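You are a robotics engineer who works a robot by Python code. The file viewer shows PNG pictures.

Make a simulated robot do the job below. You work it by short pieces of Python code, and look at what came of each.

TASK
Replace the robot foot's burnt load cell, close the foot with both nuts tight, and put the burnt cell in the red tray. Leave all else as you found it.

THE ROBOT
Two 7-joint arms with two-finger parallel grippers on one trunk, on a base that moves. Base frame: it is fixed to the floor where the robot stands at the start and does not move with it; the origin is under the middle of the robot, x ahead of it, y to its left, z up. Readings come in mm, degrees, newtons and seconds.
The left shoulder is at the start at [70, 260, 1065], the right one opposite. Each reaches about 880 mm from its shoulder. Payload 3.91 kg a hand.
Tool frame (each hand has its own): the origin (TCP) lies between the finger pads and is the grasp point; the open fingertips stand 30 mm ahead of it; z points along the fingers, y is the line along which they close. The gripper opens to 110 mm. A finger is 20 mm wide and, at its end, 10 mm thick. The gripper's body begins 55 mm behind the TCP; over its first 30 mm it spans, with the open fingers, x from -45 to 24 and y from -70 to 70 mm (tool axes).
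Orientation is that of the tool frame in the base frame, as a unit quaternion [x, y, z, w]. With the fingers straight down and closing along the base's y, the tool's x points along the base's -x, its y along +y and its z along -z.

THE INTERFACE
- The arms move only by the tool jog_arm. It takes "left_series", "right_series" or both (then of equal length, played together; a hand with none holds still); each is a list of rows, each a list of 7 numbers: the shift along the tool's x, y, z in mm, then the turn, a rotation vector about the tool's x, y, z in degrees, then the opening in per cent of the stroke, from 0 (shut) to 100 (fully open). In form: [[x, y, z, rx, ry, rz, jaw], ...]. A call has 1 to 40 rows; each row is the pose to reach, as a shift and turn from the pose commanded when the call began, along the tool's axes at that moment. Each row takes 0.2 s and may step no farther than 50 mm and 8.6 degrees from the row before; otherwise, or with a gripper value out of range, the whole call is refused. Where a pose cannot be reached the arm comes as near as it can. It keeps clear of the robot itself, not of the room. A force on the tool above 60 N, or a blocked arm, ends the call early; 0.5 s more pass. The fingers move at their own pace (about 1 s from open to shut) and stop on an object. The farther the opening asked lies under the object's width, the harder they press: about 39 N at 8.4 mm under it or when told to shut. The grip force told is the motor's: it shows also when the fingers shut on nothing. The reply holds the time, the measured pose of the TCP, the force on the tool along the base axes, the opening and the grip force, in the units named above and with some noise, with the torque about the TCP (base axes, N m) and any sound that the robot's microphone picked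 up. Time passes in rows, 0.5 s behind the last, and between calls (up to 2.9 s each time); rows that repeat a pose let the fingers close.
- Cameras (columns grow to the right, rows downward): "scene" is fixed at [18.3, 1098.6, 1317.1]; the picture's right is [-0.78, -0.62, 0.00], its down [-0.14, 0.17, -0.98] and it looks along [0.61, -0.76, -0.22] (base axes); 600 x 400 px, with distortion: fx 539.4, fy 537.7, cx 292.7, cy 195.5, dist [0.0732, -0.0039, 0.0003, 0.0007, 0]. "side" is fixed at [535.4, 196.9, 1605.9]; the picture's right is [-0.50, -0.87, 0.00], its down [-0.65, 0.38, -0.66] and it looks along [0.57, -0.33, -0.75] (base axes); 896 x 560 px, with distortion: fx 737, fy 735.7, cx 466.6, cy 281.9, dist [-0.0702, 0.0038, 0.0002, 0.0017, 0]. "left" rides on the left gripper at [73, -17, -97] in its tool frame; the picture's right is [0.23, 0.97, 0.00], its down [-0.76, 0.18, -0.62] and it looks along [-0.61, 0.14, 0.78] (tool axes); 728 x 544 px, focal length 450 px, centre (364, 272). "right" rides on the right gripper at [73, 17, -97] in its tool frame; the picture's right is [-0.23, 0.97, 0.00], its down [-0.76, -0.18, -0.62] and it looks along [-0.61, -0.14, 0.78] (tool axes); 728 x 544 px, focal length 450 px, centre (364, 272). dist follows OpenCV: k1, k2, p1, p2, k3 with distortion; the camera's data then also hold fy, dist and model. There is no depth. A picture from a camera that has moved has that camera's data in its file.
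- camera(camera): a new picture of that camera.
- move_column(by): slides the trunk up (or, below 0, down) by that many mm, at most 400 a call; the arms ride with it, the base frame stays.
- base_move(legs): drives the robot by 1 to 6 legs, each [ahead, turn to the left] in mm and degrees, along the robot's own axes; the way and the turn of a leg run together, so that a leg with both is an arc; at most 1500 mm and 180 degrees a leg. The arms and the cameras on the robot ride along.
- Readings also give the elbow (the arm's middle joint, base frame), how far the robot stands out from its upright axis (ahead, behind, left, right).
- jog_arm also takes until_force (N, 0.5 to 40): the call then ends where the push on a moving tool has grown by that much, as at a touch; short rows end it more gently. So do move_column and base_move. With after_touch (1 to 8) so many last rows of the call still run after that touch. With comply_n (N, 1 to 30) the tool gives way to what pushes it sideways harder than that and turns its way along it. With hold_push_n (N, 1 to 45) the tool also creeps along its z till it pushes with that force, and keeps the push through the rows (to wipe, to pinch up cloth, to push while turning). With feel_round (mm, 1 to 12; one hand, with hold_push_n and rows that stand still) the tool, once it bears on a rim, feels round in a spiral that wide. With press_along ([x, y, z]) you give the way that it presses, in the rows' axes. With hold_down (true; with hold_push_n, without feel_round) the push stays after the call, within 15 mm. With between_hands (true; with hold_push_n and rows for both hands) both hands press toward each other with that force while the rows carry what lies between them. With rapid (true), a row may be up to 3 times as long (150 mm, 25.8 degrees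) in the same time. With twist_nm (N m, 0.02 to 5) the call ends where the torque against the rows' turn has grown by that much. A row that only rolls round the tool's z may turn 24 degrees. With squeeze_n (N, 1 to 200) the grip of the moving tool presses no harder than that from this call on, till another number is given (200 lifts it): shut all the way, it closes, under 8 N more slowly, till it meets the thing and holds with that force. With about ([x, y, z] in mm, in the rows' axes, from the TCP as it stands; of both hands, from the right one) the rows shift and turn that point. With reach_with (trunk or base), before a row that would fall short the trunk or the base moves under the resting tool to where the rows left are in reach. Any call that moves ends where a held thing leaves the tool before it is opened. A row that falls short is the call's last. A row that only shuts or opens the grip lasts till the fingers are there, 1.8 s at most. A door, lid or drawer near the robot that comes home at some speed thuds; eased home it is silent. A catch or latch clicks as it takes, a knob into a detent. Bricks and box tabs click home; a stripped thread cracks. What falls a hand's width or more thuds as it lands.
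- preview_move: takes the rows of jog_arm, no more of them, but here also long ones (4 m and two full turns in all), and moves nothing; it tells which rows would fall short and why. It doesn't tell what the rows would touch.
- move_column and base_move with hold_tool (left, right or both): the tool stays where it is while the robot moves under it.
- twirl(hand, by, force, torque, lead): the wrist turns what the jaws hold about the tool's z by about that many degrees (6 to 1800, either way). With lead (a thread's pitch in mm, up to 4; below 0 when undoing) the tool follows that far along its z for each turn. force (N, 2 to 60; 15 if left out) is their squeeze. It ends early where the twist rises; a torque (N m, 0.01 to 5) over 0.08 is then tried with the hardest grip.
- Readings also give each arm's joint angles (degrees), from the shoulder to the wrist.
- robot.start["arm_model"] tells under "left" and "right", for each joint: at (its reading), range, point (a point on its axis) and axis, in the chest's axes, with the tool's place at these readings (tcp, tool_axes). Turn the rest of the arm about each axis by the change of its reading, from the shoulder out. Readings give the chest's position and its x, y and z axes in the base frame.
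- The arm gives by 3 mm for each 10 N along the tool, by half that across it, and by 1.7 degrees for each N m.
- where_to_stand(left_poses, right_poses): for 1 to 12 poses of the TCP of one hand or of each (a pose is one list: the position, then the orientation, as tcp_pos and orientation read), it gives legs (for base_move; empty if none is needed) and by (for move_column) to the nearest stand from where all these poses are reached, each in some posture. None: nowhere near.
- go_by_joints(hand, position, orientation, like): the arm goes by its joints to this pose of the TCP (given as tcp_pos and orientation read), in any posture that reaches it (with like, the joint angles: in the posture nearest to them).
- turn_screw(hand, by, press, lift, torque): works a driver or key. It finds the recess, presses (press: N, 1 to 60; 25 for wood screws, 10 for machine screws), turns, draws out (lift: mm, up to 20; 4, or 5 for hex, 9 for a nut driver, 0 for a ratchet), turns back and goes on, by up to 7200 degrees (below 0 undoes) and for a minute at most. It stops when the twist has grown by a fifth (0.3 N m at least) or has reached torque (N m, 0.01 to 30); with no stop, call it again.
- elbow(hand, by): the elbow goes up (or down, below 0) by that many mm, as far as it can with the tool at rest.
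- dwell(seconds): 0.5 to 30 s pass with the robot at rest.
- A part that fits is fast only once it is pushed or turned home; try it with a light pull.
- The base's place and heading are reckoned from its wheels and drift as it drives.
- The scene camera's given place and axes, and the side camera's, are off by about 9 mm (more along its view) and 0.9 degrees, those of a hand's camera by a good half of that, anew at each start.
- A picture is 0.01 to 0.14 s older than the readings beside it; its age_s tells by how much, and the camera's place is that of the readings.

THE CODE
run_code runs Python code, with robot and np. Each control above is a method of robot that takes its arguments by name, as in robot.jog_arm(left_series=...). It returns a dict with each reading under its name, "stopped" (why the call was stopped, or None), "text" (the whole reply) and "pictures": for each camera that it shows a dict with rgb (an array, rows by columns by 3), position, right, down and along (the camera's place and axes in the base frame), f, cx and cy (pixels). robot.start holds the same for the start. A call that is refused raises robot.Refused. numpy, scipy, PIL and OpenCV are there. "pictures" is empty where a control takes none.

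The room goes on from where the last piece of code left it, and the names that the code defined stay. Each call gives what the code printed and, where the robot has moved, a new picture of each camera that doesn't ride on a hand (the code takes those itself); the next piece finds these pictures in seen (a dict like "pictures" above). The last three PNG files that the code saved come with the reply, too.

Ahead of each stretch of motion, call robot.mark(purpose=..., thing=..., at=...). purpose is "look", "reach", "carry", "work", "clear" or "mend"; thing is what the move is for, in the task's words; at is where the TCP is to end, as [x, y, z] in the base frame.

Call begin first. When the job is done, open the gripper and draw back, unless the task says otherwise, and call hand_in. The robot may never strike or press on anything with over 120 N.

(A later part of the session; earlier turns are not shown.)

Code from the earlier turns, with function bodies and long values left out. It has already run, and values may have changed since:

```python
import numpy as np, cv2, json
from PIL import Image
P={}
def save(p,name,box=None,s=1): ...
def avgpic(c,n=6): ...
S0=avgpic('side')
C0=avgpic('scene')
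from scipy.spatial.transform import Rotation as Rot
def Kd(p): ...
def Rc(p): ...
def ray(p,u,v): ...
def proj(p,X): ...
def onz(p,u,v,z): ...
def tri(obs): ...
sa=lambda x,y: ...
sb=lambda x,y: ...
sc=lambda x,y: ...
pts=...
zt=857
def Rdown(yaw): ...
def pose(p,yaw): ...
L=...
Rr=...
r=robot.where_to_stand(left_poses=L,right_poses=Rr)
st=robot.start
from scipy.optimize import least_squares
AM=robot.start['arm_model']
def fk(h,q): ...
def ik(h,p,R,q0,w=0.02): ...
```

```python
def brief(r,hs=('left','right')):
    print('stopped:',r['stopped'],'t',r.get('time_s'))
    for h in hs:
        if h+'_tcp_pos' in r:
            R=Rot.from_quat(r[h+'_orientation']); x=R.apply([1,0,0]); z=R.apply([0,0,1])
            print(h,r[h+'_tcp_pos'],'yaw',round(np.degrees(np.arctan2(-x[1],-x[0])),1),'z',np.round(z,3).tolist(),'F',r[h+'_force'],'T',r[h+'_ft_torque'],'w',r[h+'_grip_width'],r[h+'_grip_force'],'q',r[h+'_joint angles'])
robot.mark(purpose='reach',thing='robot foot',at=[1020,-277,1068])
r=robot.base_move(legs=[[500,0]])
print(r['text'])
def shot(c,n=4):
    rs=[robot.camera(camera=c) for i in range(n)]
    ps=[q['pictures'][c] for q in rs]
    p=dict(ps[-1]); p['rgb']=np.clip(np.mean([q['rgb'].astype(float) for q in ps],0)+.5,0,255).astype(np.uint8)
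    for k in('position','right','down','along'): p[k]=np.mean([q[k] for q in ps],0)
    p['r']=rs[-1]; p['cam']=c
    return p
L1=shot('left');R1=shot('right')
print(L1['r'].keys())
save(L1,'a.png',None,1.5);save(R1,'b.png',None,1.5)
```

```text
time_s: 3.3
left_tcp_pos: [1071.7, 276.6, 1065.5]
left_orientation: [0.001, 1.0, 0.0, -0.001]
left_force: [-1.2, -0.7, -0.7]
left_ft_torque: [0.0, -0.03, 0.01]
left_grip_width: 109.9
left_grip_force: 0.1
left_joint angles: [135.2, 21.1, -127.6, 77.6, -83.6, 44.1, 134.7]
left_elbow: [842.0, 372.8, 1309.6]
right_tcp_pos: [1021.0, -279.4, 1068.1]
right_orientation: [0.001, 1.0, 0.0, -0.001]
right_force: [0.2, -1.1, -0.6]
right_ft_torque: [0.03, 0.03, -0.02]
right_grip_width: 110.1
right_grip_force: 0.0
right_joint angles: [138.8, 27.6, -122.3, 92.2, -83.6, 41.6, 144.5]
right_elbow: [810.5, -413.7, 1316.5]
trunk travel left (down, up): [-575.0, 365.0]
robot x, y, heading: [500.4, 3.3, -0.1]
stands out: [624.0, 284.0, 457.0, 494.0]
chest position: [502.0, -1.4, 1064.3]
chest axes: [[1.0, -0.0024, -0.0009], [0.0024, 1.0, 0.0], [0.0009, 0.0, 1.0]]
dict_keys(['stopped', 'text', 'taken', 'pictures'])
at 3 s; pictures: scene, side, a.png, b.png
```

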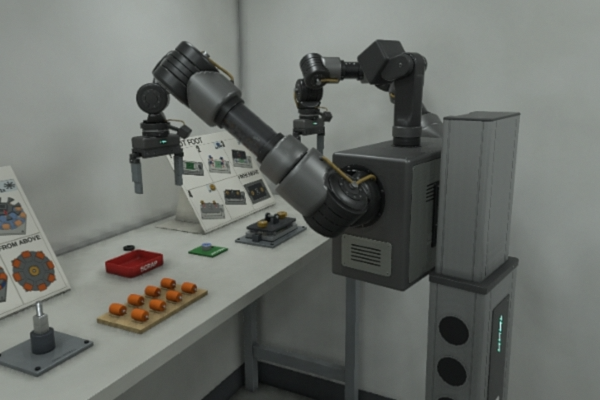

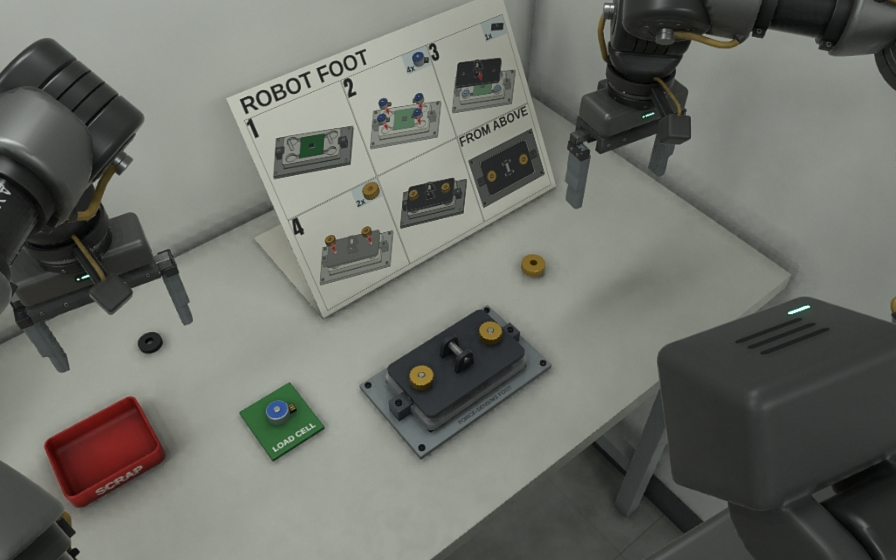

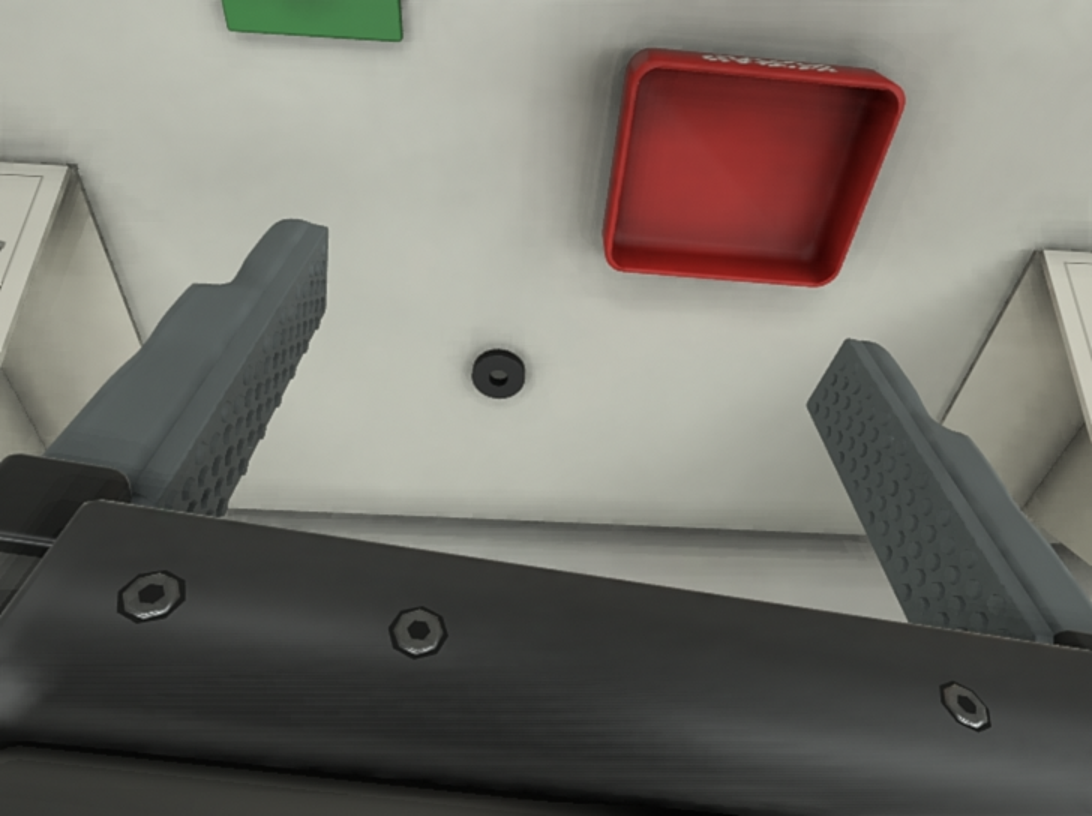

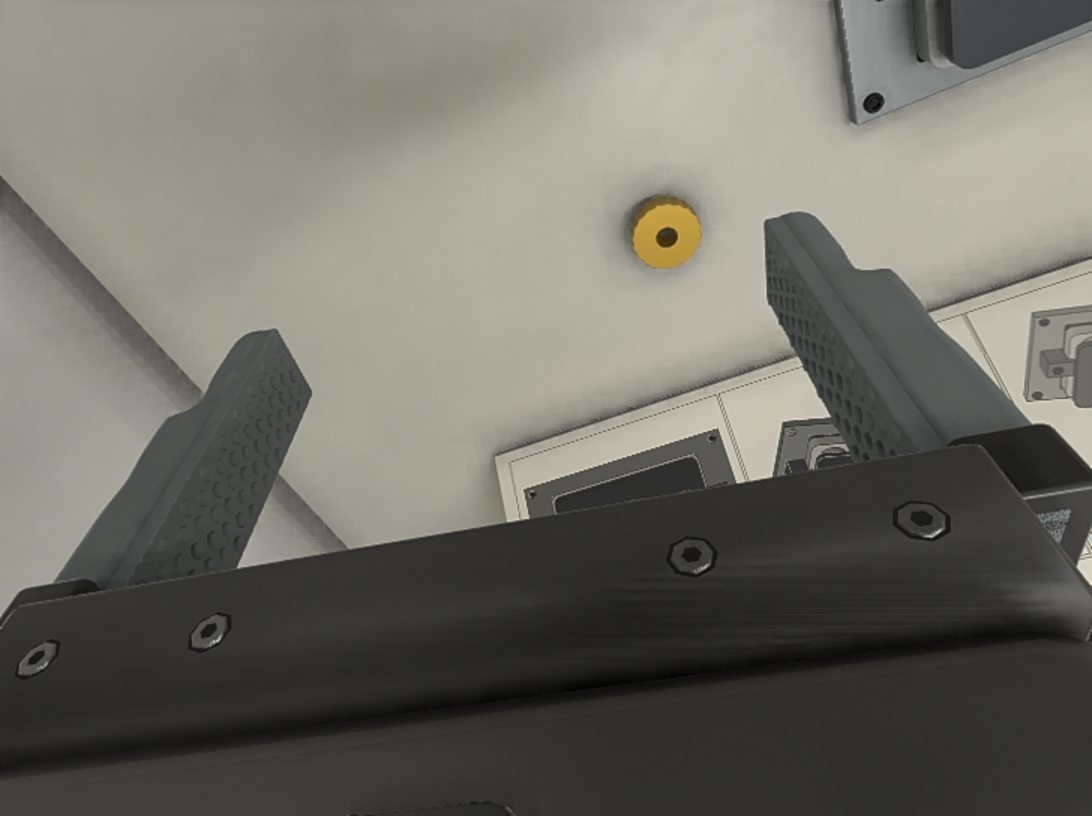

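```python
rs=[robot.camera(camera='right') for i in range(6)]
print(rs[0]['text'], rs[0]['taken'])
for q in rs: p=q['pictures']['right']; print(p['position'],np.round(p['along'],4).tolist())
# nominal mounts
MT={}
for h,sg in (('left',1),('right',-1)):
    p0=robot.start; R=Rot.from_quat(r[h+'_orientation']).as_matrix(); p={'left':L1,'right':R1}[h]
    print(h,R.T@(p['position']-r[h+'_tcp_pos']),np.round(R.T@Rc(p),4).T.tolist())
S1=avgpic('side');C1=avgpic('scene')
def tile(items,name,s=8,half=20,cols=4):
    ims=[]
    for p,u,v in items:
        x0,y0=int(round(u))-half,int(round(v))-half
        im=Image.fromarray(p['rgb']).crop((x0,y0,x0+2*half,y0+2*half)).resize((2*half*s,2*half*s),Image.BICUBIC)
        a=np.array(im); 
        c=(int((u-x0+.5)*s),int((v-y0+.5)*s))
        cv2.drawMarker(a,c,(255,0,0),cv2.MARKER_CROSS,10,1)
        cv2.putText(a,'%d: %.1f,%.1f'%(len(ims),u,v),(3,14),0,.5,(255,255,0),1)
        ims.append(cv2.copyMakeBorder(a,0,2,0,2,cv2.BORDER_CONSTANT))
    while len(ims)%cols: ims.append(np.zeros_like(ims[0]))
    Image.fromarray(np.vstack([np.hstack(ims[i:i+cols]) for i in range(0,len(ims),cols)])).save(name)
tile([(R1,183,219),(R1,207.5,261),(R1,509.5,147),(R1,511,200),(L1,218,151),(L1,217,207),(L1,565,225.5),(L1,538,269),
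      (S1,576,205),(S1,657,173),(S1,187,322),(S1,62,368)],'a.png')
```

```text
taken 
[ 948.7 -261.7 1165.7] [0.6051, -0.1429, -0.7832]
[ 948.7 -261.7 1165.7] [0.6051, -0.1429, -0.7832]
[ 948.7 -261.7 1165.7] [0.6051, -0.1429, -0.7832]
[ 948.7 -261.7 1165.7] [0.6051, -0.1429, -0.7832]
[ 948.7 -261.7 1165.7] [0.6051, -0.1429, -0.7832]
[ 948.7 -261.7 1165.7] [0.6051, -0.1429, -0.7832]
left [ 73.96 -17.35 -96.65] [[0.2273, 0.9738, 0.0002], [-0.7611, 0.1778, -0.6238], [-0.6075, 0.1417, 0.7816]]
right [ 72.53  17.56 -97.46] [[-0.2268, 0.974, 0.0004], [-0.7617, -0.177, -0.6233], [-0.6069, -0.1417, 0.782]]
at 3 s; pictures: a.png
```

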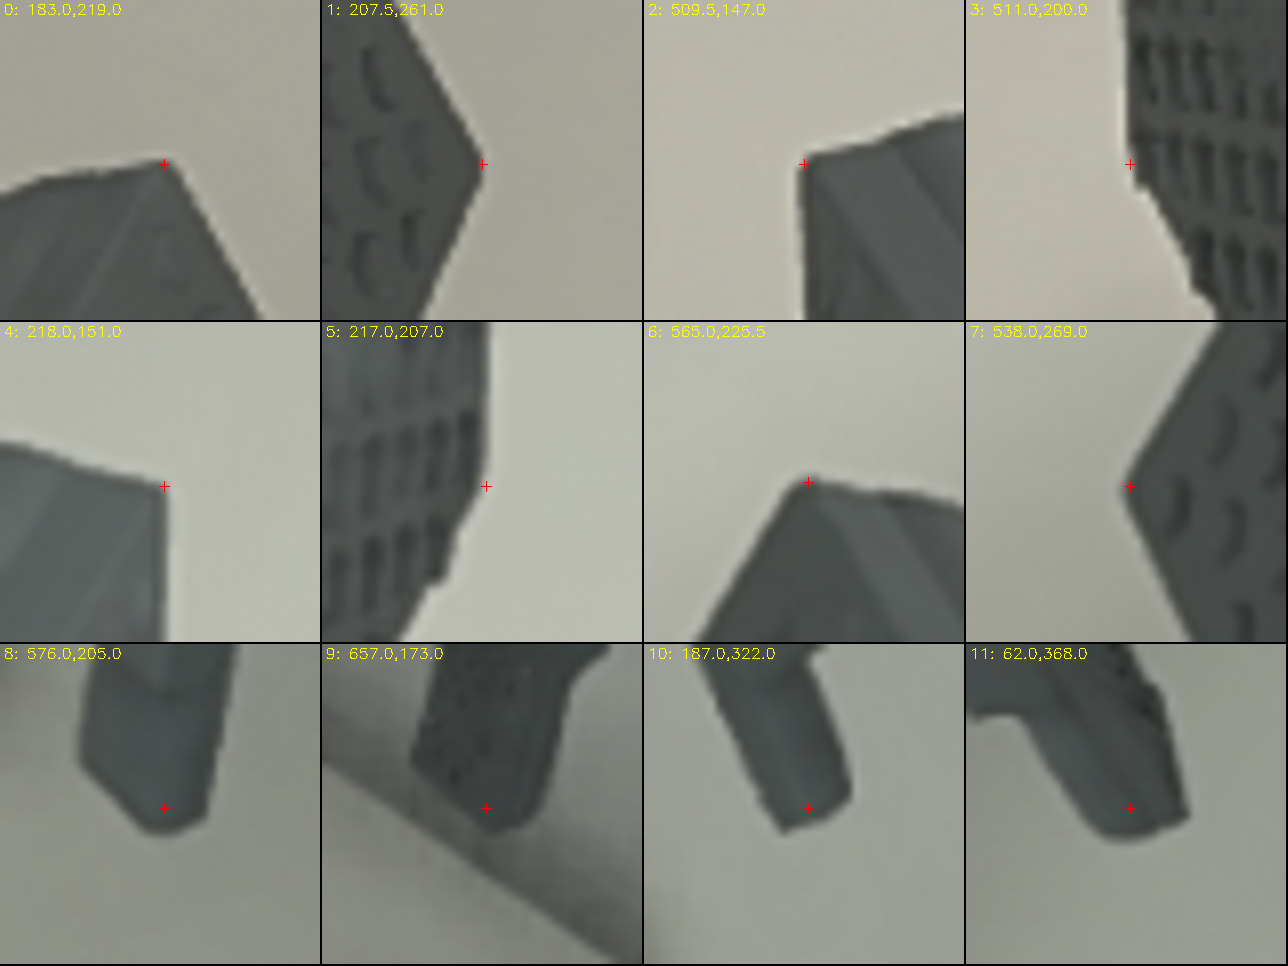

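```python
from scipy.interpolate import PchipInterpolator, CubicSpline
STATE={'r':r}
MOUNT={'left':(np.array([73,-17,-97.]),None),'right':(np.array([73,17,-97.]),None)}
def orth(M):
    u,s,vt=np.linalg.svd(M);return u@vt
mR=orth(np.array([[-0.2271,0.9739,0],[-0.7614,-0.1775,-0.6235],[-0.6072,-0.1416,0.7818]]).T)
mL=orth(np.array([[0.2271,0.9739,0],[-0.7614,0.1775,-0.6235],[-0.6072,0.1416,0.7818]]).T)
MOUNT={'left':(np.array([73,-17,-97.]),mL),'right':(np.array([73,17,-97.]),mR)}
def toolpose(p):
    t,M=MOUNT[p['cam']]; R=orth(Rc(p))@M.T; return np.array(p['position'])-R@t,R
def cur(h):
    rr=STATE['r']; return np.array(rr[h+'_tcp_pos'],float),Rot.from_quat(rr[h+'_orientation']).as_matrix()
def yawof(R): x=R[:,0]; return np.degrees(np.arctan2(-x[1],-x[0]))
JAW={'left':100.,'right':100.}
def plan(h,wps,yaw=None,jaw=None,v=200,w=38,n=None,ref=None,Rt=None,dyaw=None,yspan=(0,1),jspan=(0,1),hold=0):
    """rows through waypoints (base frame), smooth speed; yaw: final yaw (fingers down); jaw in mm"""
    p0,R0=ref if ref else cur(h)
    W=np.vstack([p0]+[np.array(x,float) for x in wps])
    d=np.r_[0,np.cumsum(np.maximum(np.linalg.norm(np.diff(W,axis=0),axis=1),1e-3))]
    f=PchipInterpolator(d,W) if len(W)>2 else (lambda s:W[0]+np.outer(np.atleast_1d(s)/d[-1],W[1]-W[0]))
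    ss=np.linspace(0,d[-1],400); pp=f(ss); al=np.r_[0,np.cumsum(np.linalg.norm(np.diff(pp,axis=0),axis=1))]+ss*1e-9
    y0=yawof(R0)
    if dyaw is None: dyaw=0 if yaw is None else (yaw-y0+180)%360-180
    if Rt is None: Rt=Rdown(y0+dyaw).as_matrix() if (yaw is not None or dyaw!=0) else R0
    Rz=lambda a:Rot.from_euler('z',a,degrees=True).as_matrix()
    res=Rot.from_matrix((Rz(dyaw)@R0).T@Rt).as_rotvec()
    def prof(t,a=.28):
        t=np.clip(t,0,1); vm=1/(1-a)
        return np.where(t<a,vm*t*t/(2*a),np.where(t>1-a,1-vm*(1-t)**2/(2*a),vm*(t-a/2)))
    if n is None: n=int(np.ceil(max(al[-1]/(v*.2),(abs(dyaw)+np.degrees(np.linalg.norm(res)))/(w*.2)/(yspan[1]-yspan[0]))/.72)); n=max(n,2)
    j0=JAW[h]; j1=j0 if jaw is None else jaw/1.1
    rows=[]
    for i in range(1,n+1):
        t=i/n; s=float(prof(t)); p=f(np.interp(s*al[-1],al,ss)).reshape(3)
        sy=float(prof((t-yspan[0])/(yspan[1]-yspan[0])))
        R=Rz(dyaw*sy)@R0@Rot.from_rotvec(res*sy).as_matrix()
        sj=np.clip((t-jspan[0])/(jspan[1]-jspan[0]),0,1)
        rows.append([*(R0.T@(p-p0)),*np.degrees(Rot.from_matrix(R0.T@R).as_rotvec()),j0+(j1-j0)*sj])
    rows+= [rows[-1]]*hold
    return [[round(float(x),3) for x in row] for row in rows]
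def jog(left=None,right=None,show=True,**kw):
    a={}
    if left is not None and right is not None:
        m=max(len(left),len(right)); left=left+[left[-1]]*(m-len(left)); right=right+[right[-1]]*(m-len(right))
    if left is not None:a['left_series']=left
    if right is not None:a['right_series']=right
    rr=robot.jog_arm(**a,**kw); STATE['r']=rr
    for h,s in(('left',left),('right',right)):
        if s is not None: JAW[h]=s[-1][6]
    if show:
        brief(rr,[h for h,s in(('left',left),('right',right)) if s is not None])
        known=set(robot.start.keys())
        ex={k:v for k,v in rr.items() if k not in known}
        if ex: print(ex)
    return rr
rows=plan('right',[(985,-100,1005)],yaw=99,jaw=52)
print(len(rows)); print(robot.preview_move(right_series=rows)['text'])
robot.mark(purpose='reach',thing='right nut',at=[985,-100,1005])
r=jog(right=rows)
R2=shot('right'); print(toolpose(R2)[0]); save(R2,'a.png',None,1.6)
```

```text
19
every row is in reach
stopped: None t 7.5
right [985.3, -100.0, 1006.7] yaw 98.9 z [0.002, -0.001, -1.0] F [0.2, 0.6, 0.6] T [-0.01, -0.02, 0.0] w 51.8 0.2 q [139.1, 9.1, -124.5, 104.5, -53.6, 40.8, 84.6]
{"right joints allow a turn about the tool's z of": [90.0, -260.0]}
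[ 985.69 -100.28 1006.01]
at 8 s; pictures: scene, side, a.png
```

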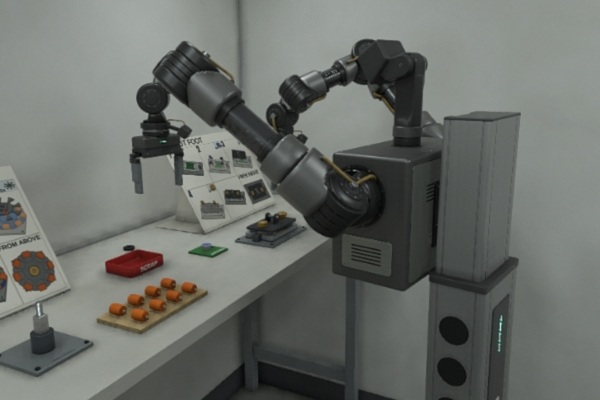

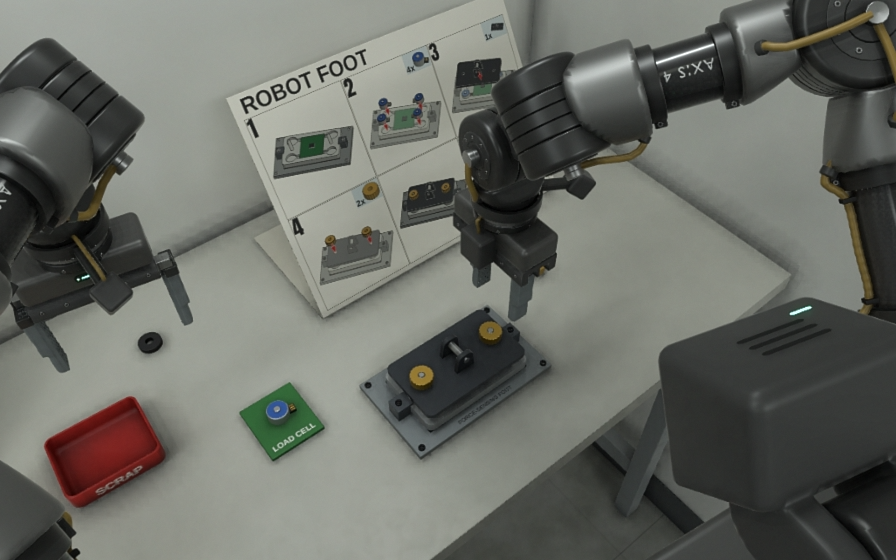

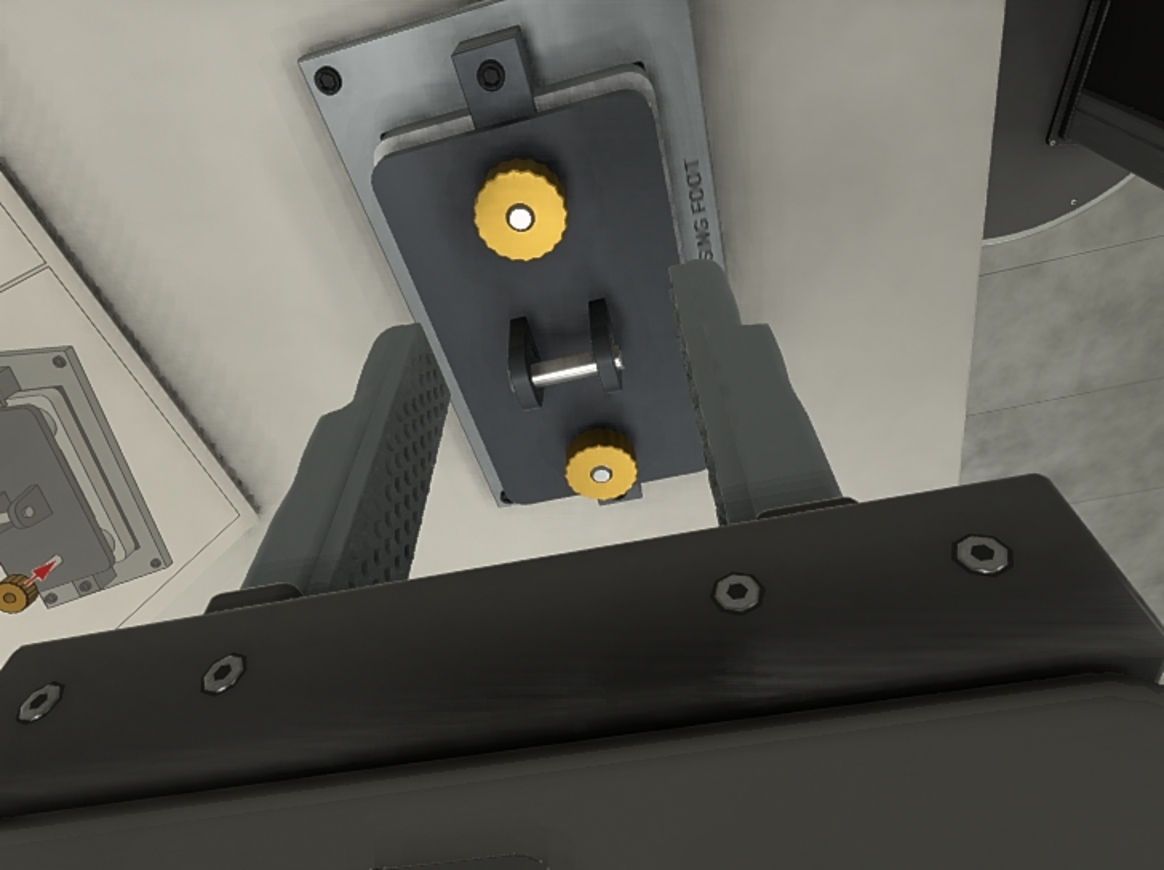

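```python
S2=avgpic('side')
f16=lambda x,y:(x/1.6-.5,y/1.6-.5)
f15=lambda x,y:(x/1.5-.5,y/1.5-.5)
V={'S':S0,'C':C0,'L1':L1,'R1':R1,'R2':R2,'S1':S1,'S2':S2}
S0['cam']='side';C0['cam']='scene';S1['cam']='side';S2['cam']='side'
OB=[('R2','scrFR',*f16(327,80)),('R2','blkR',*f16(489,74)),('R2','studR',*f16(520,217)),('R2','studL',*f16(601,474)),('R2','cornFR',*f16(299,60)),('R2','cardL',*f16(258,513)),
('R1','scrFR',*f15(873,102)),('R1','cornFR',*f15(857,123)),('R1','spare',*f15(666,236)),('R1','cardR',*f15(495,457)),
('S','scrFR',*sa(734,349)),('S','blkR',*sa(851,446)),('S','studR',*sa(752,451)),('S','studL',*sa(407,674)),('S','cornFR',*sa(737,325)),('S','spare',*sa(967,112)),('S','cardL',324,316),('S','cardR',555,186.5),
('L1','washer',*f15(498,376)),('S','washer',149.5,341),('L1','matFL',*f15(401,41)),('L1','matFR',*f15(229,31)),('S','matFL',*sc(155,420)),('S','matFR',*sc(557,177)),('L1','cardL',*f15(70,166))]
tile([(V[a],u,v) for a,n,u,v in OB],'a.png',s=7,half=14,cols=6)
tile([(R2,*f16(419,324)),(R2,*f16(450,395)),(R2,*f16(670,268)),(R2,*f16(678,345)),(S2,514,317),(S2,478,285)],'b.png',s=8,half=24,cols=3)
```

```text
at 8 s; pictures: a.png, b.png
```

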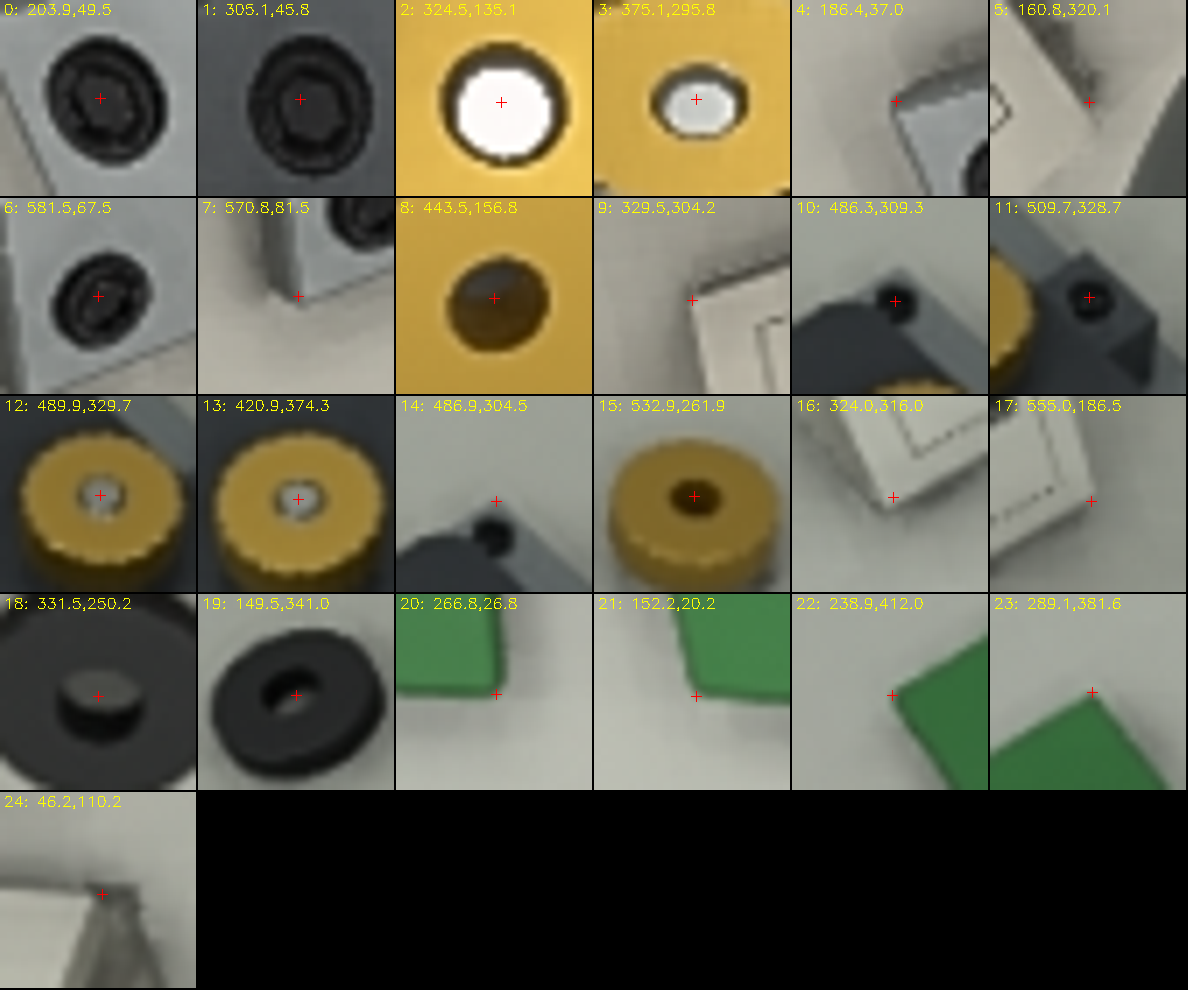

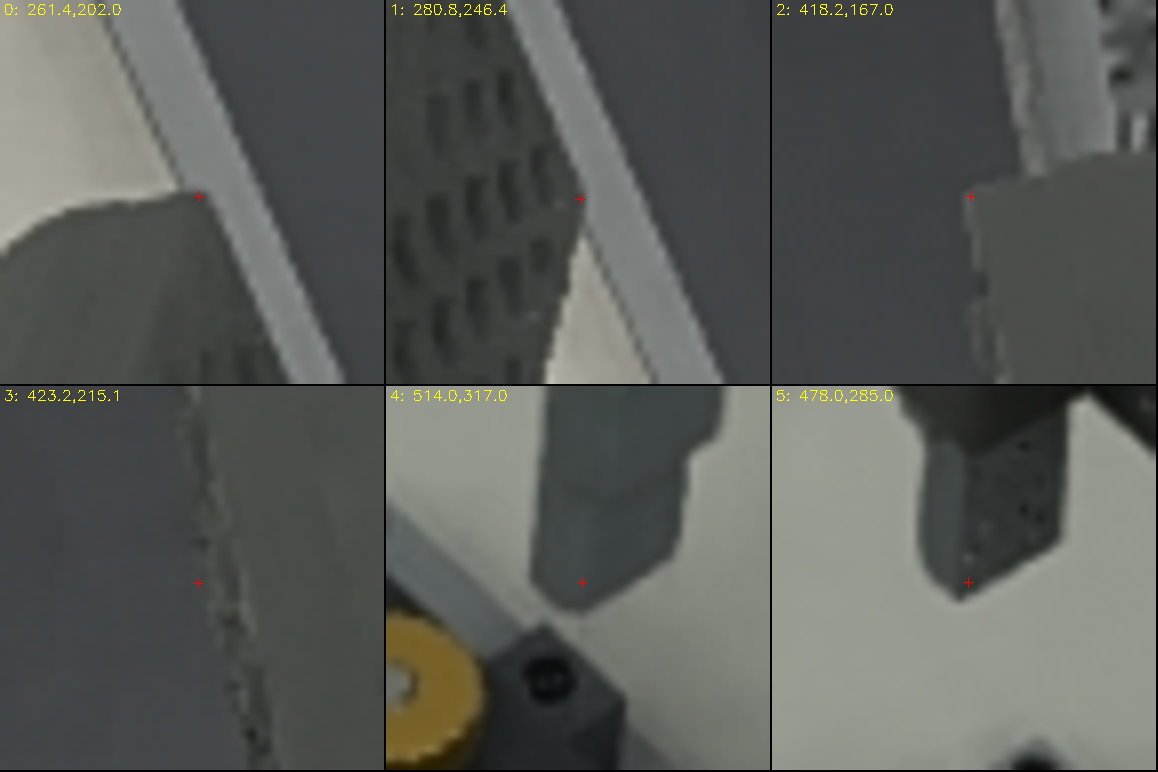

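```python
OB=[('R2','scrFR',204.7,49.9),('R2','blkR',306.5,46.6),('R2','nutR',324.9,135.5),('R2','nutL',375.4,296.1),('R2','cornFR',186.2,37.4),
('R1','scrFR',581.9,68.2),('R1','cornFR',571,82.6),('R1','spare',444,157.7),('R1','cardR',329.3,303.6),
('S','scrFR',486.4,309.5),('S','blkR',509.9,329),('S','nutR',490.1,329.8),('S','nutL',421,374.5),('S','cornFR',487.2,304.7),('S','spare',533,262.1),('S','cardR',555.3,185.5),
('L1','washer',331.8,251.6),('S','washer',148.8,340.3),('L1','matFL',267.5,26.6),('L1','matFR',152,20.2),('S','matFL',239,412),('S','matFR',289.1,381.9)]
# tool-fixed: (image view, pose view, (sx, y), u, v)
TB=[('R1','R1',(1,-55),183.8,218.4),('R1','R1',(-1,-55),208,261.3),('R1','R1',(1,55),508.8,146.6),('R1','R1',(-1,55),510.8,200),
('L1','L1',(1,-55),218.5,151),('L1','L1',(-1,-55),217,206),('L1','L1',(1,55),563.8,225),('L1','L1',(-1,55),537,269.2),
('R2','R2',(1,-26),261.8,201.2),('R2','R2',(-1,-26),281.5,246.6),('R2','R2',(1,26),417.5,166.7),
('S2','R2',(-1,-26),477,287.3),('S2','R2',(1,-26),489.5,280),('S1','R1',(-1,-55),647.5,167.3),('S1','R1',(1,-55),657.5,175.5),('S1','L1',(1,-55),184,325),('S1','L1',(1,55),69.3,369)]
CAL={c:np.zeros(6) for c in('left','right','side')}; PT={}; DV={}
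def corr(p,cal=None,dv=None):
    c=(CAL if cal is None else cal)[p['cam']]; q=dict(p)
    if p['cam'] in('left','right'):
        T,R=toolpose(p)
        if dv is not None: T=T+dv[:3]; R=Rot.from_rotvec(np.radians(dv[3:])).as_matrix()@R
        t,M=MOUNT[p['cam']]; pos=T+R@(t+c[:3]); RR=R@M@Rot.from_rotvec(np.radians(c[3:])).as_matrix()
    else:
        pos=p['position']+c[:3]; RR=orth(Rc(p))@Rot.from_rotvec(np.radians(c[3:])).as_matrix()
    q['position']=pos;q['right'],q['down'],q['along']=RR.T; return q
EXTRA=[]
def BA(sp=0.35,sr=0.06,verbose=True):
    global CAL,PT,DV,FA
    names=sorted({o[1] for o in OB}); hv=sorted({o[0] for o in OB if V[o[0]]['cam']!='side'}|{o[1] for o in TB})
    X0=[]
    for n in names:
        ob=[(corr(V[a]),u,v) for a,m,u,v in OB if m==n]
        X0.append(PT[n] if n in PT else (tri(ob)[0] if len(ob)>1 else onz(*ob[0],880)))
    x0=np.r_[CAL['left'],CAL['right'],CAL['side'],10,30,0,np.zeros(6*len(hv)),np.ravel(X0)]
    def un(x):
        cal={'left':x[:6],'right':x[6:12],'side':x[12:18]}
        dv={k:x[21+6*i:27+6*i] for i,k in enumerate(hv)}
        o=21+6*len(hv); return cal,x[18:21],dv,{n:x[o+3*i:o+3*i+3] for i,n in enumerate(names)}
    def f(x,det=False):
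        cal,fa,dv,pt=un(x); cv={k:corr(V[k],cal,dv.get(k)) for k in {o[0] for o in OB}|{o[0] for o in TB}}
        e=[(proj(cv[a],pt[n])-(u,v))/(.35 if V[a]['cam']=='side' else .6) for a,n,u,v in OB]
        for a,b,(sx,y),u,v in TB:
            T,R=toolpose(V[b]);T=T+dv[b][:3];R=Rot.from_rotvec(np.radians(dv[b][3:])).as_matrix()@R
            e.append((proj(cv[a],T+R@[sx*fa[0],y+np.sign(y)*fa[2],fa[1]])-(u,v))/.8)
        if det: return e
        e+=[cal['left']/[5,5,5,.5,.5,.5],cal['right']/[5,5,5,.5,.5,.5],cal['side']/[10,10,10,.9,.9,.9],(fa-[10,30,0])/[.5,.4,.3]]
        e+=[dv[k]/[sp,sp,sp,sr,sr,sr] for k in hv]
        e+=[np.atleast_1d(g(pt)) for g in EXTRA]
        return np.concatenate(e)
    s=least_squares(f,x0,loss='soft_l1',f_scale=2)
    CAL,FA,DV,PT=un(s.x)
    sd=np.sqrt(np.diag(np.linalg.pinv(s.jac.T@s.jac))); sdp=un(sd)[3]
    if verbose:
        print('cost',s.cost,'FA',FA); 
        for k in CAL: print(k,CAL[k],'+-',un(sd)[0][k])
        for k in DV: print(k,DV[k])
        for n in names: print(n,PT[n],sdp[n])
        for o,e in zip(OB+TB,f(s.x,True)):
            if np.linalg.norm(e)>2: print('big',o,e)
BA()
print(np.linalg.norm(PT['nutL']-PT['nutR']))
```

```text
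cost 12.204312223942296 FA [ 9.61 30.03  0.5 ]
left [-0.14 -8.51  1.85 -0.1  -0.32 -0.26] +- [0.89 0.9  0.92 0.4  0.29 0.12]
right [ 3.34  5.73 -7.25 -0.03  0.52  0.52] +- [0.68 0.69 0.65 0.18 0.23 0.09]
side [ 4.36  4.12  0.5   0.14  0.12 -0.96] +- [2.69 3.77 2.62 0.23 0.24 0.12]
L1 [ 0.12 -0.1   0.12 -0.01 -0.    0.01]
R1 [ 0.11  0.06  0.1   0.   -0.01  0.01]
R2 [-0.25  0.03 -0.22 -0.01  0.01  0.  ]
blkR [1002.6  -132.16  877.87] [0.49 0.42 1.16]
cardR [1222.02 -351.36  855.4 ] [3.99 2.32 4.85]
cornFR [1065.05 -136.72  857.09] [0.73 0.48 1.5 ]
matFL [1064.2   203.77  855.76] [1.9  0.74 3.28]
matFR [1076.43  135.97  855.53] [1.96 0.77 3.12]
nutL [978.65   3.77 904.12] [0.56 0.55 0.96]
nutR [996.67 -98.76 903.75] [0.46 0.44 0.98]
scrFR [1056.77 -130.75  859.1 ] [0.69 0.47 1.43]
spare [1095.17 -227.53  864.64] [1.09 0.66 1.97]
washer [1210.96  271.65  868.75] [10.39  1.64 12.16]
104.10580033429854
at 8 s; pictures: none, as the robot has not moved
```

```python
def refpose(p): return toolpose(p)
robot.mark(purpose='reach',thing='right nut',at=[996.7,-98.8,925])
rows=plan('right',[(996.7,-98.8,946)],yaw=100,jaw=42,v=110,ref=toolpose(R2))
r=jog(right=rows)
R3=shot('right'); V['R3']=R3; print(toolpose(R3)[0]); save(R3,'a.png',None,1.6)
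def show_pred(key,names,fn='b.png',**kw):
    q=corr(V[key]); it=[]
    for n in names:
        u=proj(q,PT[n]); it.append((V[key],*u)); print(n,u)
    tile(it,fn,**kw)
show_pred('R3',['nutR','nutL'],s=8,half=25,cols=2)
```

```text
stopped: None t 8.7
right [996.3, -97.3, 945.1] yaw 99.8 z [0.004, 0.002, -1.0] F [1.1, -0.1, 0.1] T [0.03, -0.01, 0.0] w 41.8 0.1 q [132.4, 8.0, -126.6, 105.2, -50.8, 33.1, 85.2]
{"right joints allow a turn about the tool's z of": [90.0, -260.0]}
[997.05 -96.24 946.79]
nutR [346.91 184.25]
nutL [399.33 366.13]
at 9 s; pictures: scene, side, a.png, b.png
```

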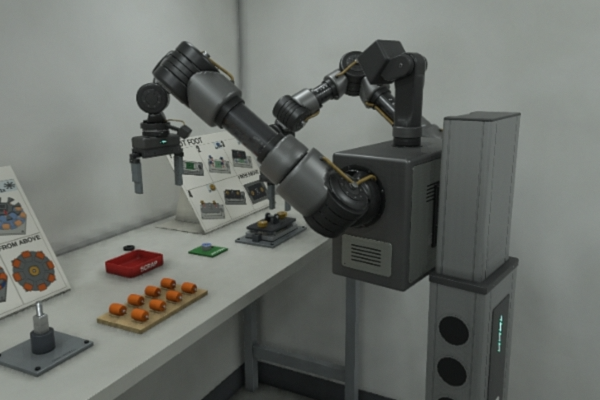

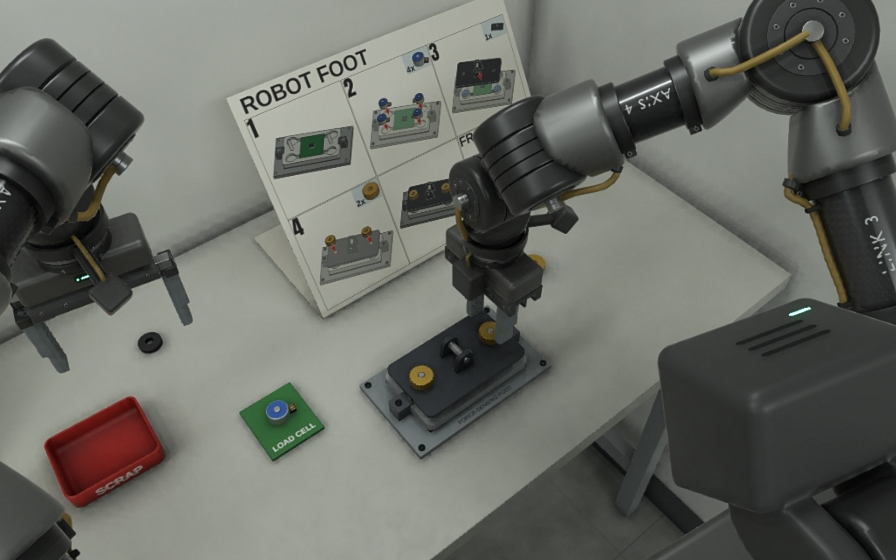

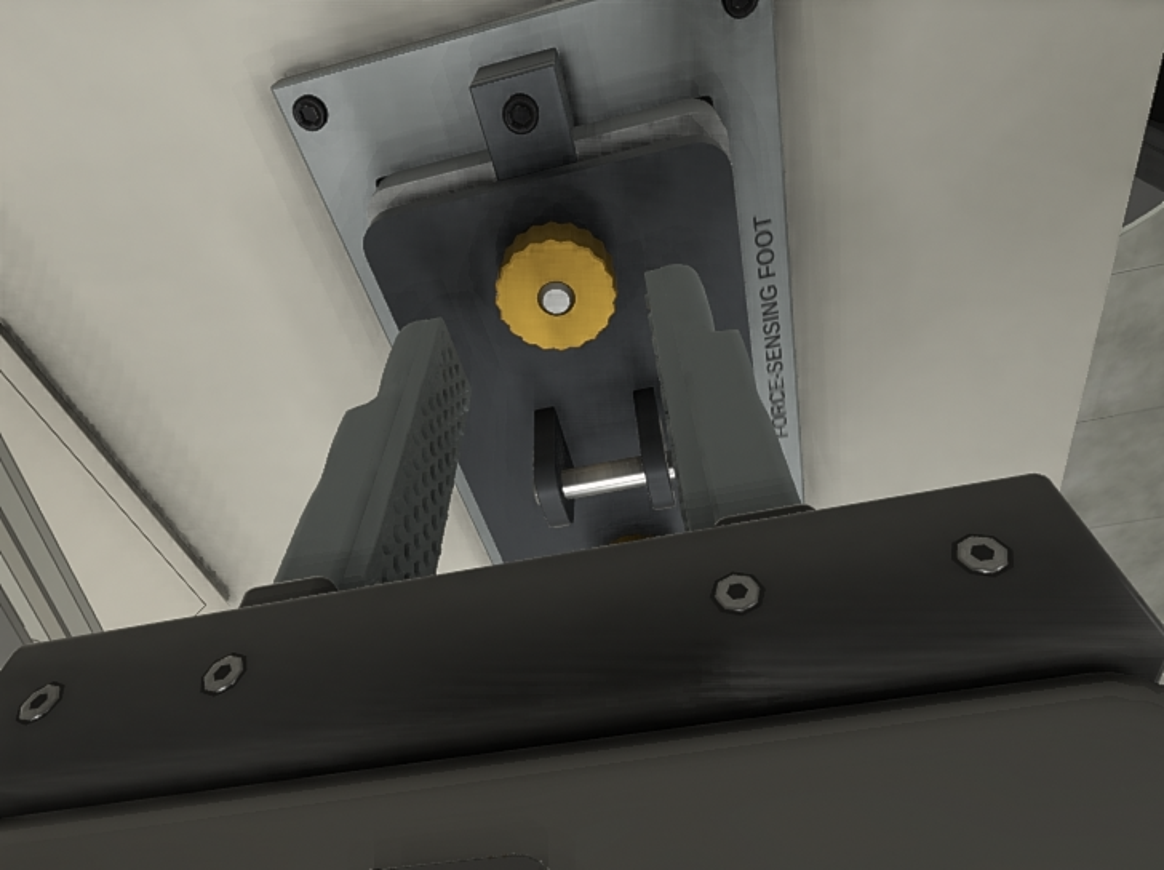

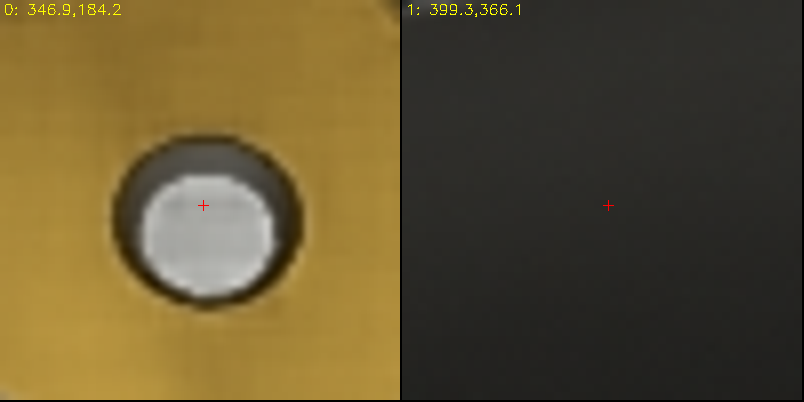

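```python
def gt(key,guess,**kw): tile([(V[key],*g) for g in guess],'a.png',**kw)
def blob(p,u,v,r=12,dark=True):
    g=cv2.cvtColor(p['rgb'],cv2.COLOR_RGB2GRAY).astype(np.float32); s=6
    x0,y0=max(int(u)-r,0),max(int(v)-r,0); a=cv2.resize(g[y0:y0+2*r+1,x0:x0+2*r+1],None,fx=s,fy=s,interpolation=cv2.INTER_CUBIC)
    bg=np.median(np.r_[a[0],a[-1],a[:,0],a[:,-1]]); th=(bg+np.percentile(a,8))/2
    m=(a<th).astype(np.uint8); cs,_=cv2.findContours(m,cv2.RETR_EXTERNAL,cv2.CHAIN_APPROX_NONE)
    c=max(cs,key=cv2.contourArea); (cx,cy),ax,an=cv2.fitEllipse(c)
    return x0+(cx+.5)/s-.5,y0+(cy+.5)/s-.5,np.array(ax)/s
print(blob(R3,193,70,16),blob(R3,324.5,70,15),blob(R2,204.7,49.9,13),blob(R2,306.5,46.6,13))
OB+=[('R3','nutR',347.5,186.3),('R3','scrFR',*blob(R3,193,70,16)[:2]),('R3','blkR',*blob(R3,324.5,70,15)[:2])]
it=[(R3,*f16(271,88)),(R3,*f16(535,411)),(R3,*f16(554,406)),(R3,*f16(634,391)),(R3,*f16(443,318)),(R3,*f16(645,272)),
    (R2,*f16(511,319)),(R2,*f16(526,316)),(R2,*f16(589,301)),(R2,*f16(605,298)),(R3,*f16(469,393))]
tile(it,'a.png',s=8,half=16,cols=4)
save(R3,'b.png',(295,125,400,230),9)
```

```text
(193.61486180623373, 70.06620534261067, array([20.65, 23.66])) (325.29514439900714, 70.88118743896484, array([22.81, 25.87])) (204.7636693318685, 49.89811452229818, array([16.14, 18.74])) (306.62250264485675, 46.7920176188151, array([17.46, 20.06]))
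at 9 s; pictures: a.png, b.png
```

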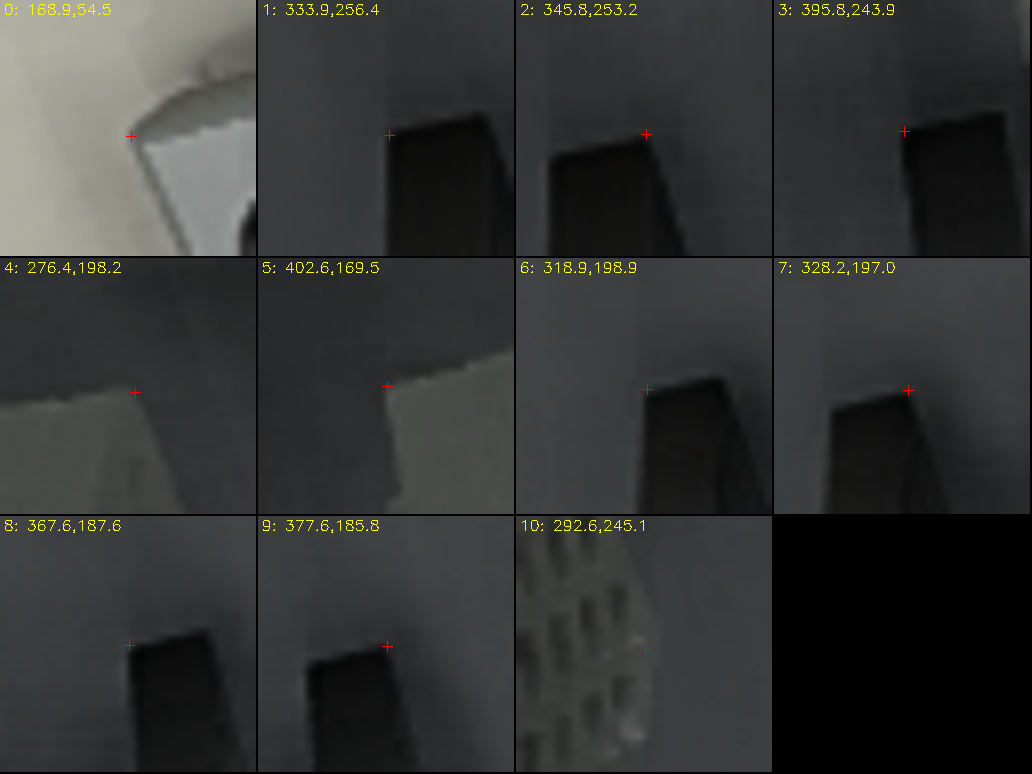

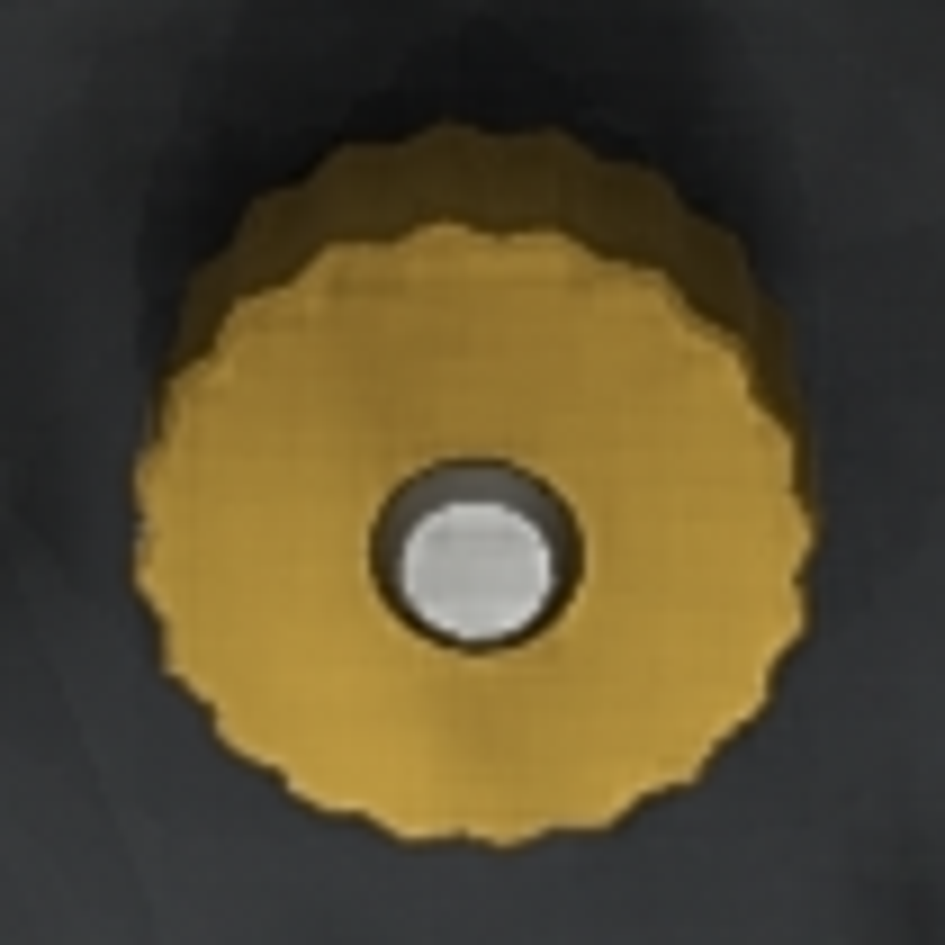

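```python
OB+=[('R3','e1',333.7,256.2),('R3','e2',345.8,253.6),('R3','e3',395.6,244.1),('R3','e4',408.2,241.6),
     ('R2','e1',318.7,199.1),('R2','e2',328.2,197.2),('R2','e3',367.7,187.9),('R2','e4',377.5,185.8)]
TB+=[('R3','R3',(1,-21),275.8,197.4),('R3','R3',(1,21),402.3,169.5)]
EXTRA=[lambda pt:np.array([pt['e1'][2]-pt['e2'][2],pt['e1'][2]-pt['e3'][2],pt['e1'][2]-pt['e4'][2],pt['nutL'][2]-pt['nutR'][2]])/.1]
BA(sp=.6,sr=.08)
def cv_(k): return corr(V[k],None,DV.get(k))
def vpose(k):
    T,R=toolpose(V[k]); d=DV.get(k,np.zeros(6)); return T+d[:3],Rot.from_rotvec(np.radians(d[3:])).as_matrix()@R
q=cv_('R3'); zn=PT['nutR'][2]
g=lambda x,y:(295+x/9-.5,125+y/9-.5)
for xy in [(445,224),(500,846),(135,560),(815,535)]:
    X=onz(q,*g(*xy),zn); print(np.linalg.norm(X-PT['nutR']))
top=onz(q,*g(445,224),zn)
for hh in (10,11,12,13,14): print(hh,proj(q,top-[0,0,hh]),g(455,120))
print(vpose('R3')[0], (PT['nutR']-vpose('R3')[0]))
```

```text
cost 13.500404801253602 FA [ 9.65 30.03  0.57]
left [-0.13 -8.61  1.65 -0.06 -0.29 -0.24] +- [0.89 0.91 0.88 0.4  0.3  0.12]
right [ 3.25  5.84 -7.52  0.03  0.48  0.5 ] +- [0.63 0.67 0.66 0.18 0.23 0.1 ]
side [ 4.76  4.49  0.43  0.13  0.15 -0.96] +- [2.7  3.83 2.73 0.23 0.24 0.13]
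L1 [ 0.23 -0.17  0.25 -0.01 -0.    0.01]
R1 [ 0.17  0.27  0.22  0.01 -0.02  0.01]
R2 [-0.38  0.42 -0.44  0.01  0.01 -0.01]
R3 [-0.05 -0.57 -0.05 -0.02 -0.    0.01]
blkR [1002.37 -131.92  878.29] [0.46 0.47 1.14]
cardR [1221.68 -351.13  855.68] [4.03 2.32 4.9 ]
cornFR [1064.87 -136.55  857.35] [0.75 0.54 1.52]
e1 [1006.1   -57.75  890.72] [0.56 1.4  2.24]
e2 [1000.67  -58.69  890.72] [0.53 1.39 2.24]
e3 [978.63 -62.51 890.72] [0.49 1.36 2.24]
e4 [973.2  -63.42 890.72] [0.5  1.35 2.24]
matFL [1064.09  203.75  856.  ] [1.95 0.85 3.32]
matFR [1076.3   135.98  855.8 ] [2.   0.85 3.15]
nutL [978.63   3.91 904.12] [0.57 0.6  0.88]
nutR [996.48 -98.64 904.11] [0.44 0.47 0.88]
scrFR [1056.54 -130.56  859.39] [0.69 0.51 1.44]
spare [1094.99 -227.35  864.87] [1.11 0.7  1.99]
washer [1211.28  271.63  868.38] [10.44  1.73 12.23]
14.15793987324364
13.637817803578141
13.75687111834178
13.660855938849325
10 [344.67 137.96] (345.05555555555554, 137.83333333333334)
11 [344.73 136.87] (345.05555555555554, 137.83333333333334)
12 [344.8 135.8] (345.05555555555554, 137.83333333333334)
13 [344.87 134.74] (345.05555555555554, 137.83333333333334)
14 [344.94 133.68] (345.05555555555554, 137.83333333333334)
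[996.99 -96.8  946.74] [ -0.52  -1.84 -42.63]
at 9 s; pictures: none, as the robot has not moved
```

```python
robot.mark(purpose='reach',thing='right nut',at=[996.5,-98.6,926])
r=jog(right=plan('right',[(996.5,-98.6,926)],yaw=100,jaw=37,n=4,ref=vpose('R3')))
R4=shot('right'); V['R4']=R4; print(toolpose(R4)[0]); save(R4,'a.png',(240,120,480,300),4)
q=corr(R4); print(proj(q,PT['nutR']))
T,R=toolpose(R4); print(proj(q,T+R@[0,0,22]))
```

```text
stopped: None t 9.9
right [996.3, -98.9, 925.5] yaw 99.8 z [-0.003, -0.003, -1.0] F [0.2, 0.3, -0.7] T [0.01, -0.01, -0.02] w 36.9 0.0 q [130.1, 8.0, -127.1, 105.9, -50.6, 30.5, 85.5]
{"right joints allow a turn about the tool's z of": [90.0, -260.0]}
[996.74 -98.77 926.27]
[345.61 221.66]
[344.87 221.46]
at 10 s; pictures: scene, side, a.png
```

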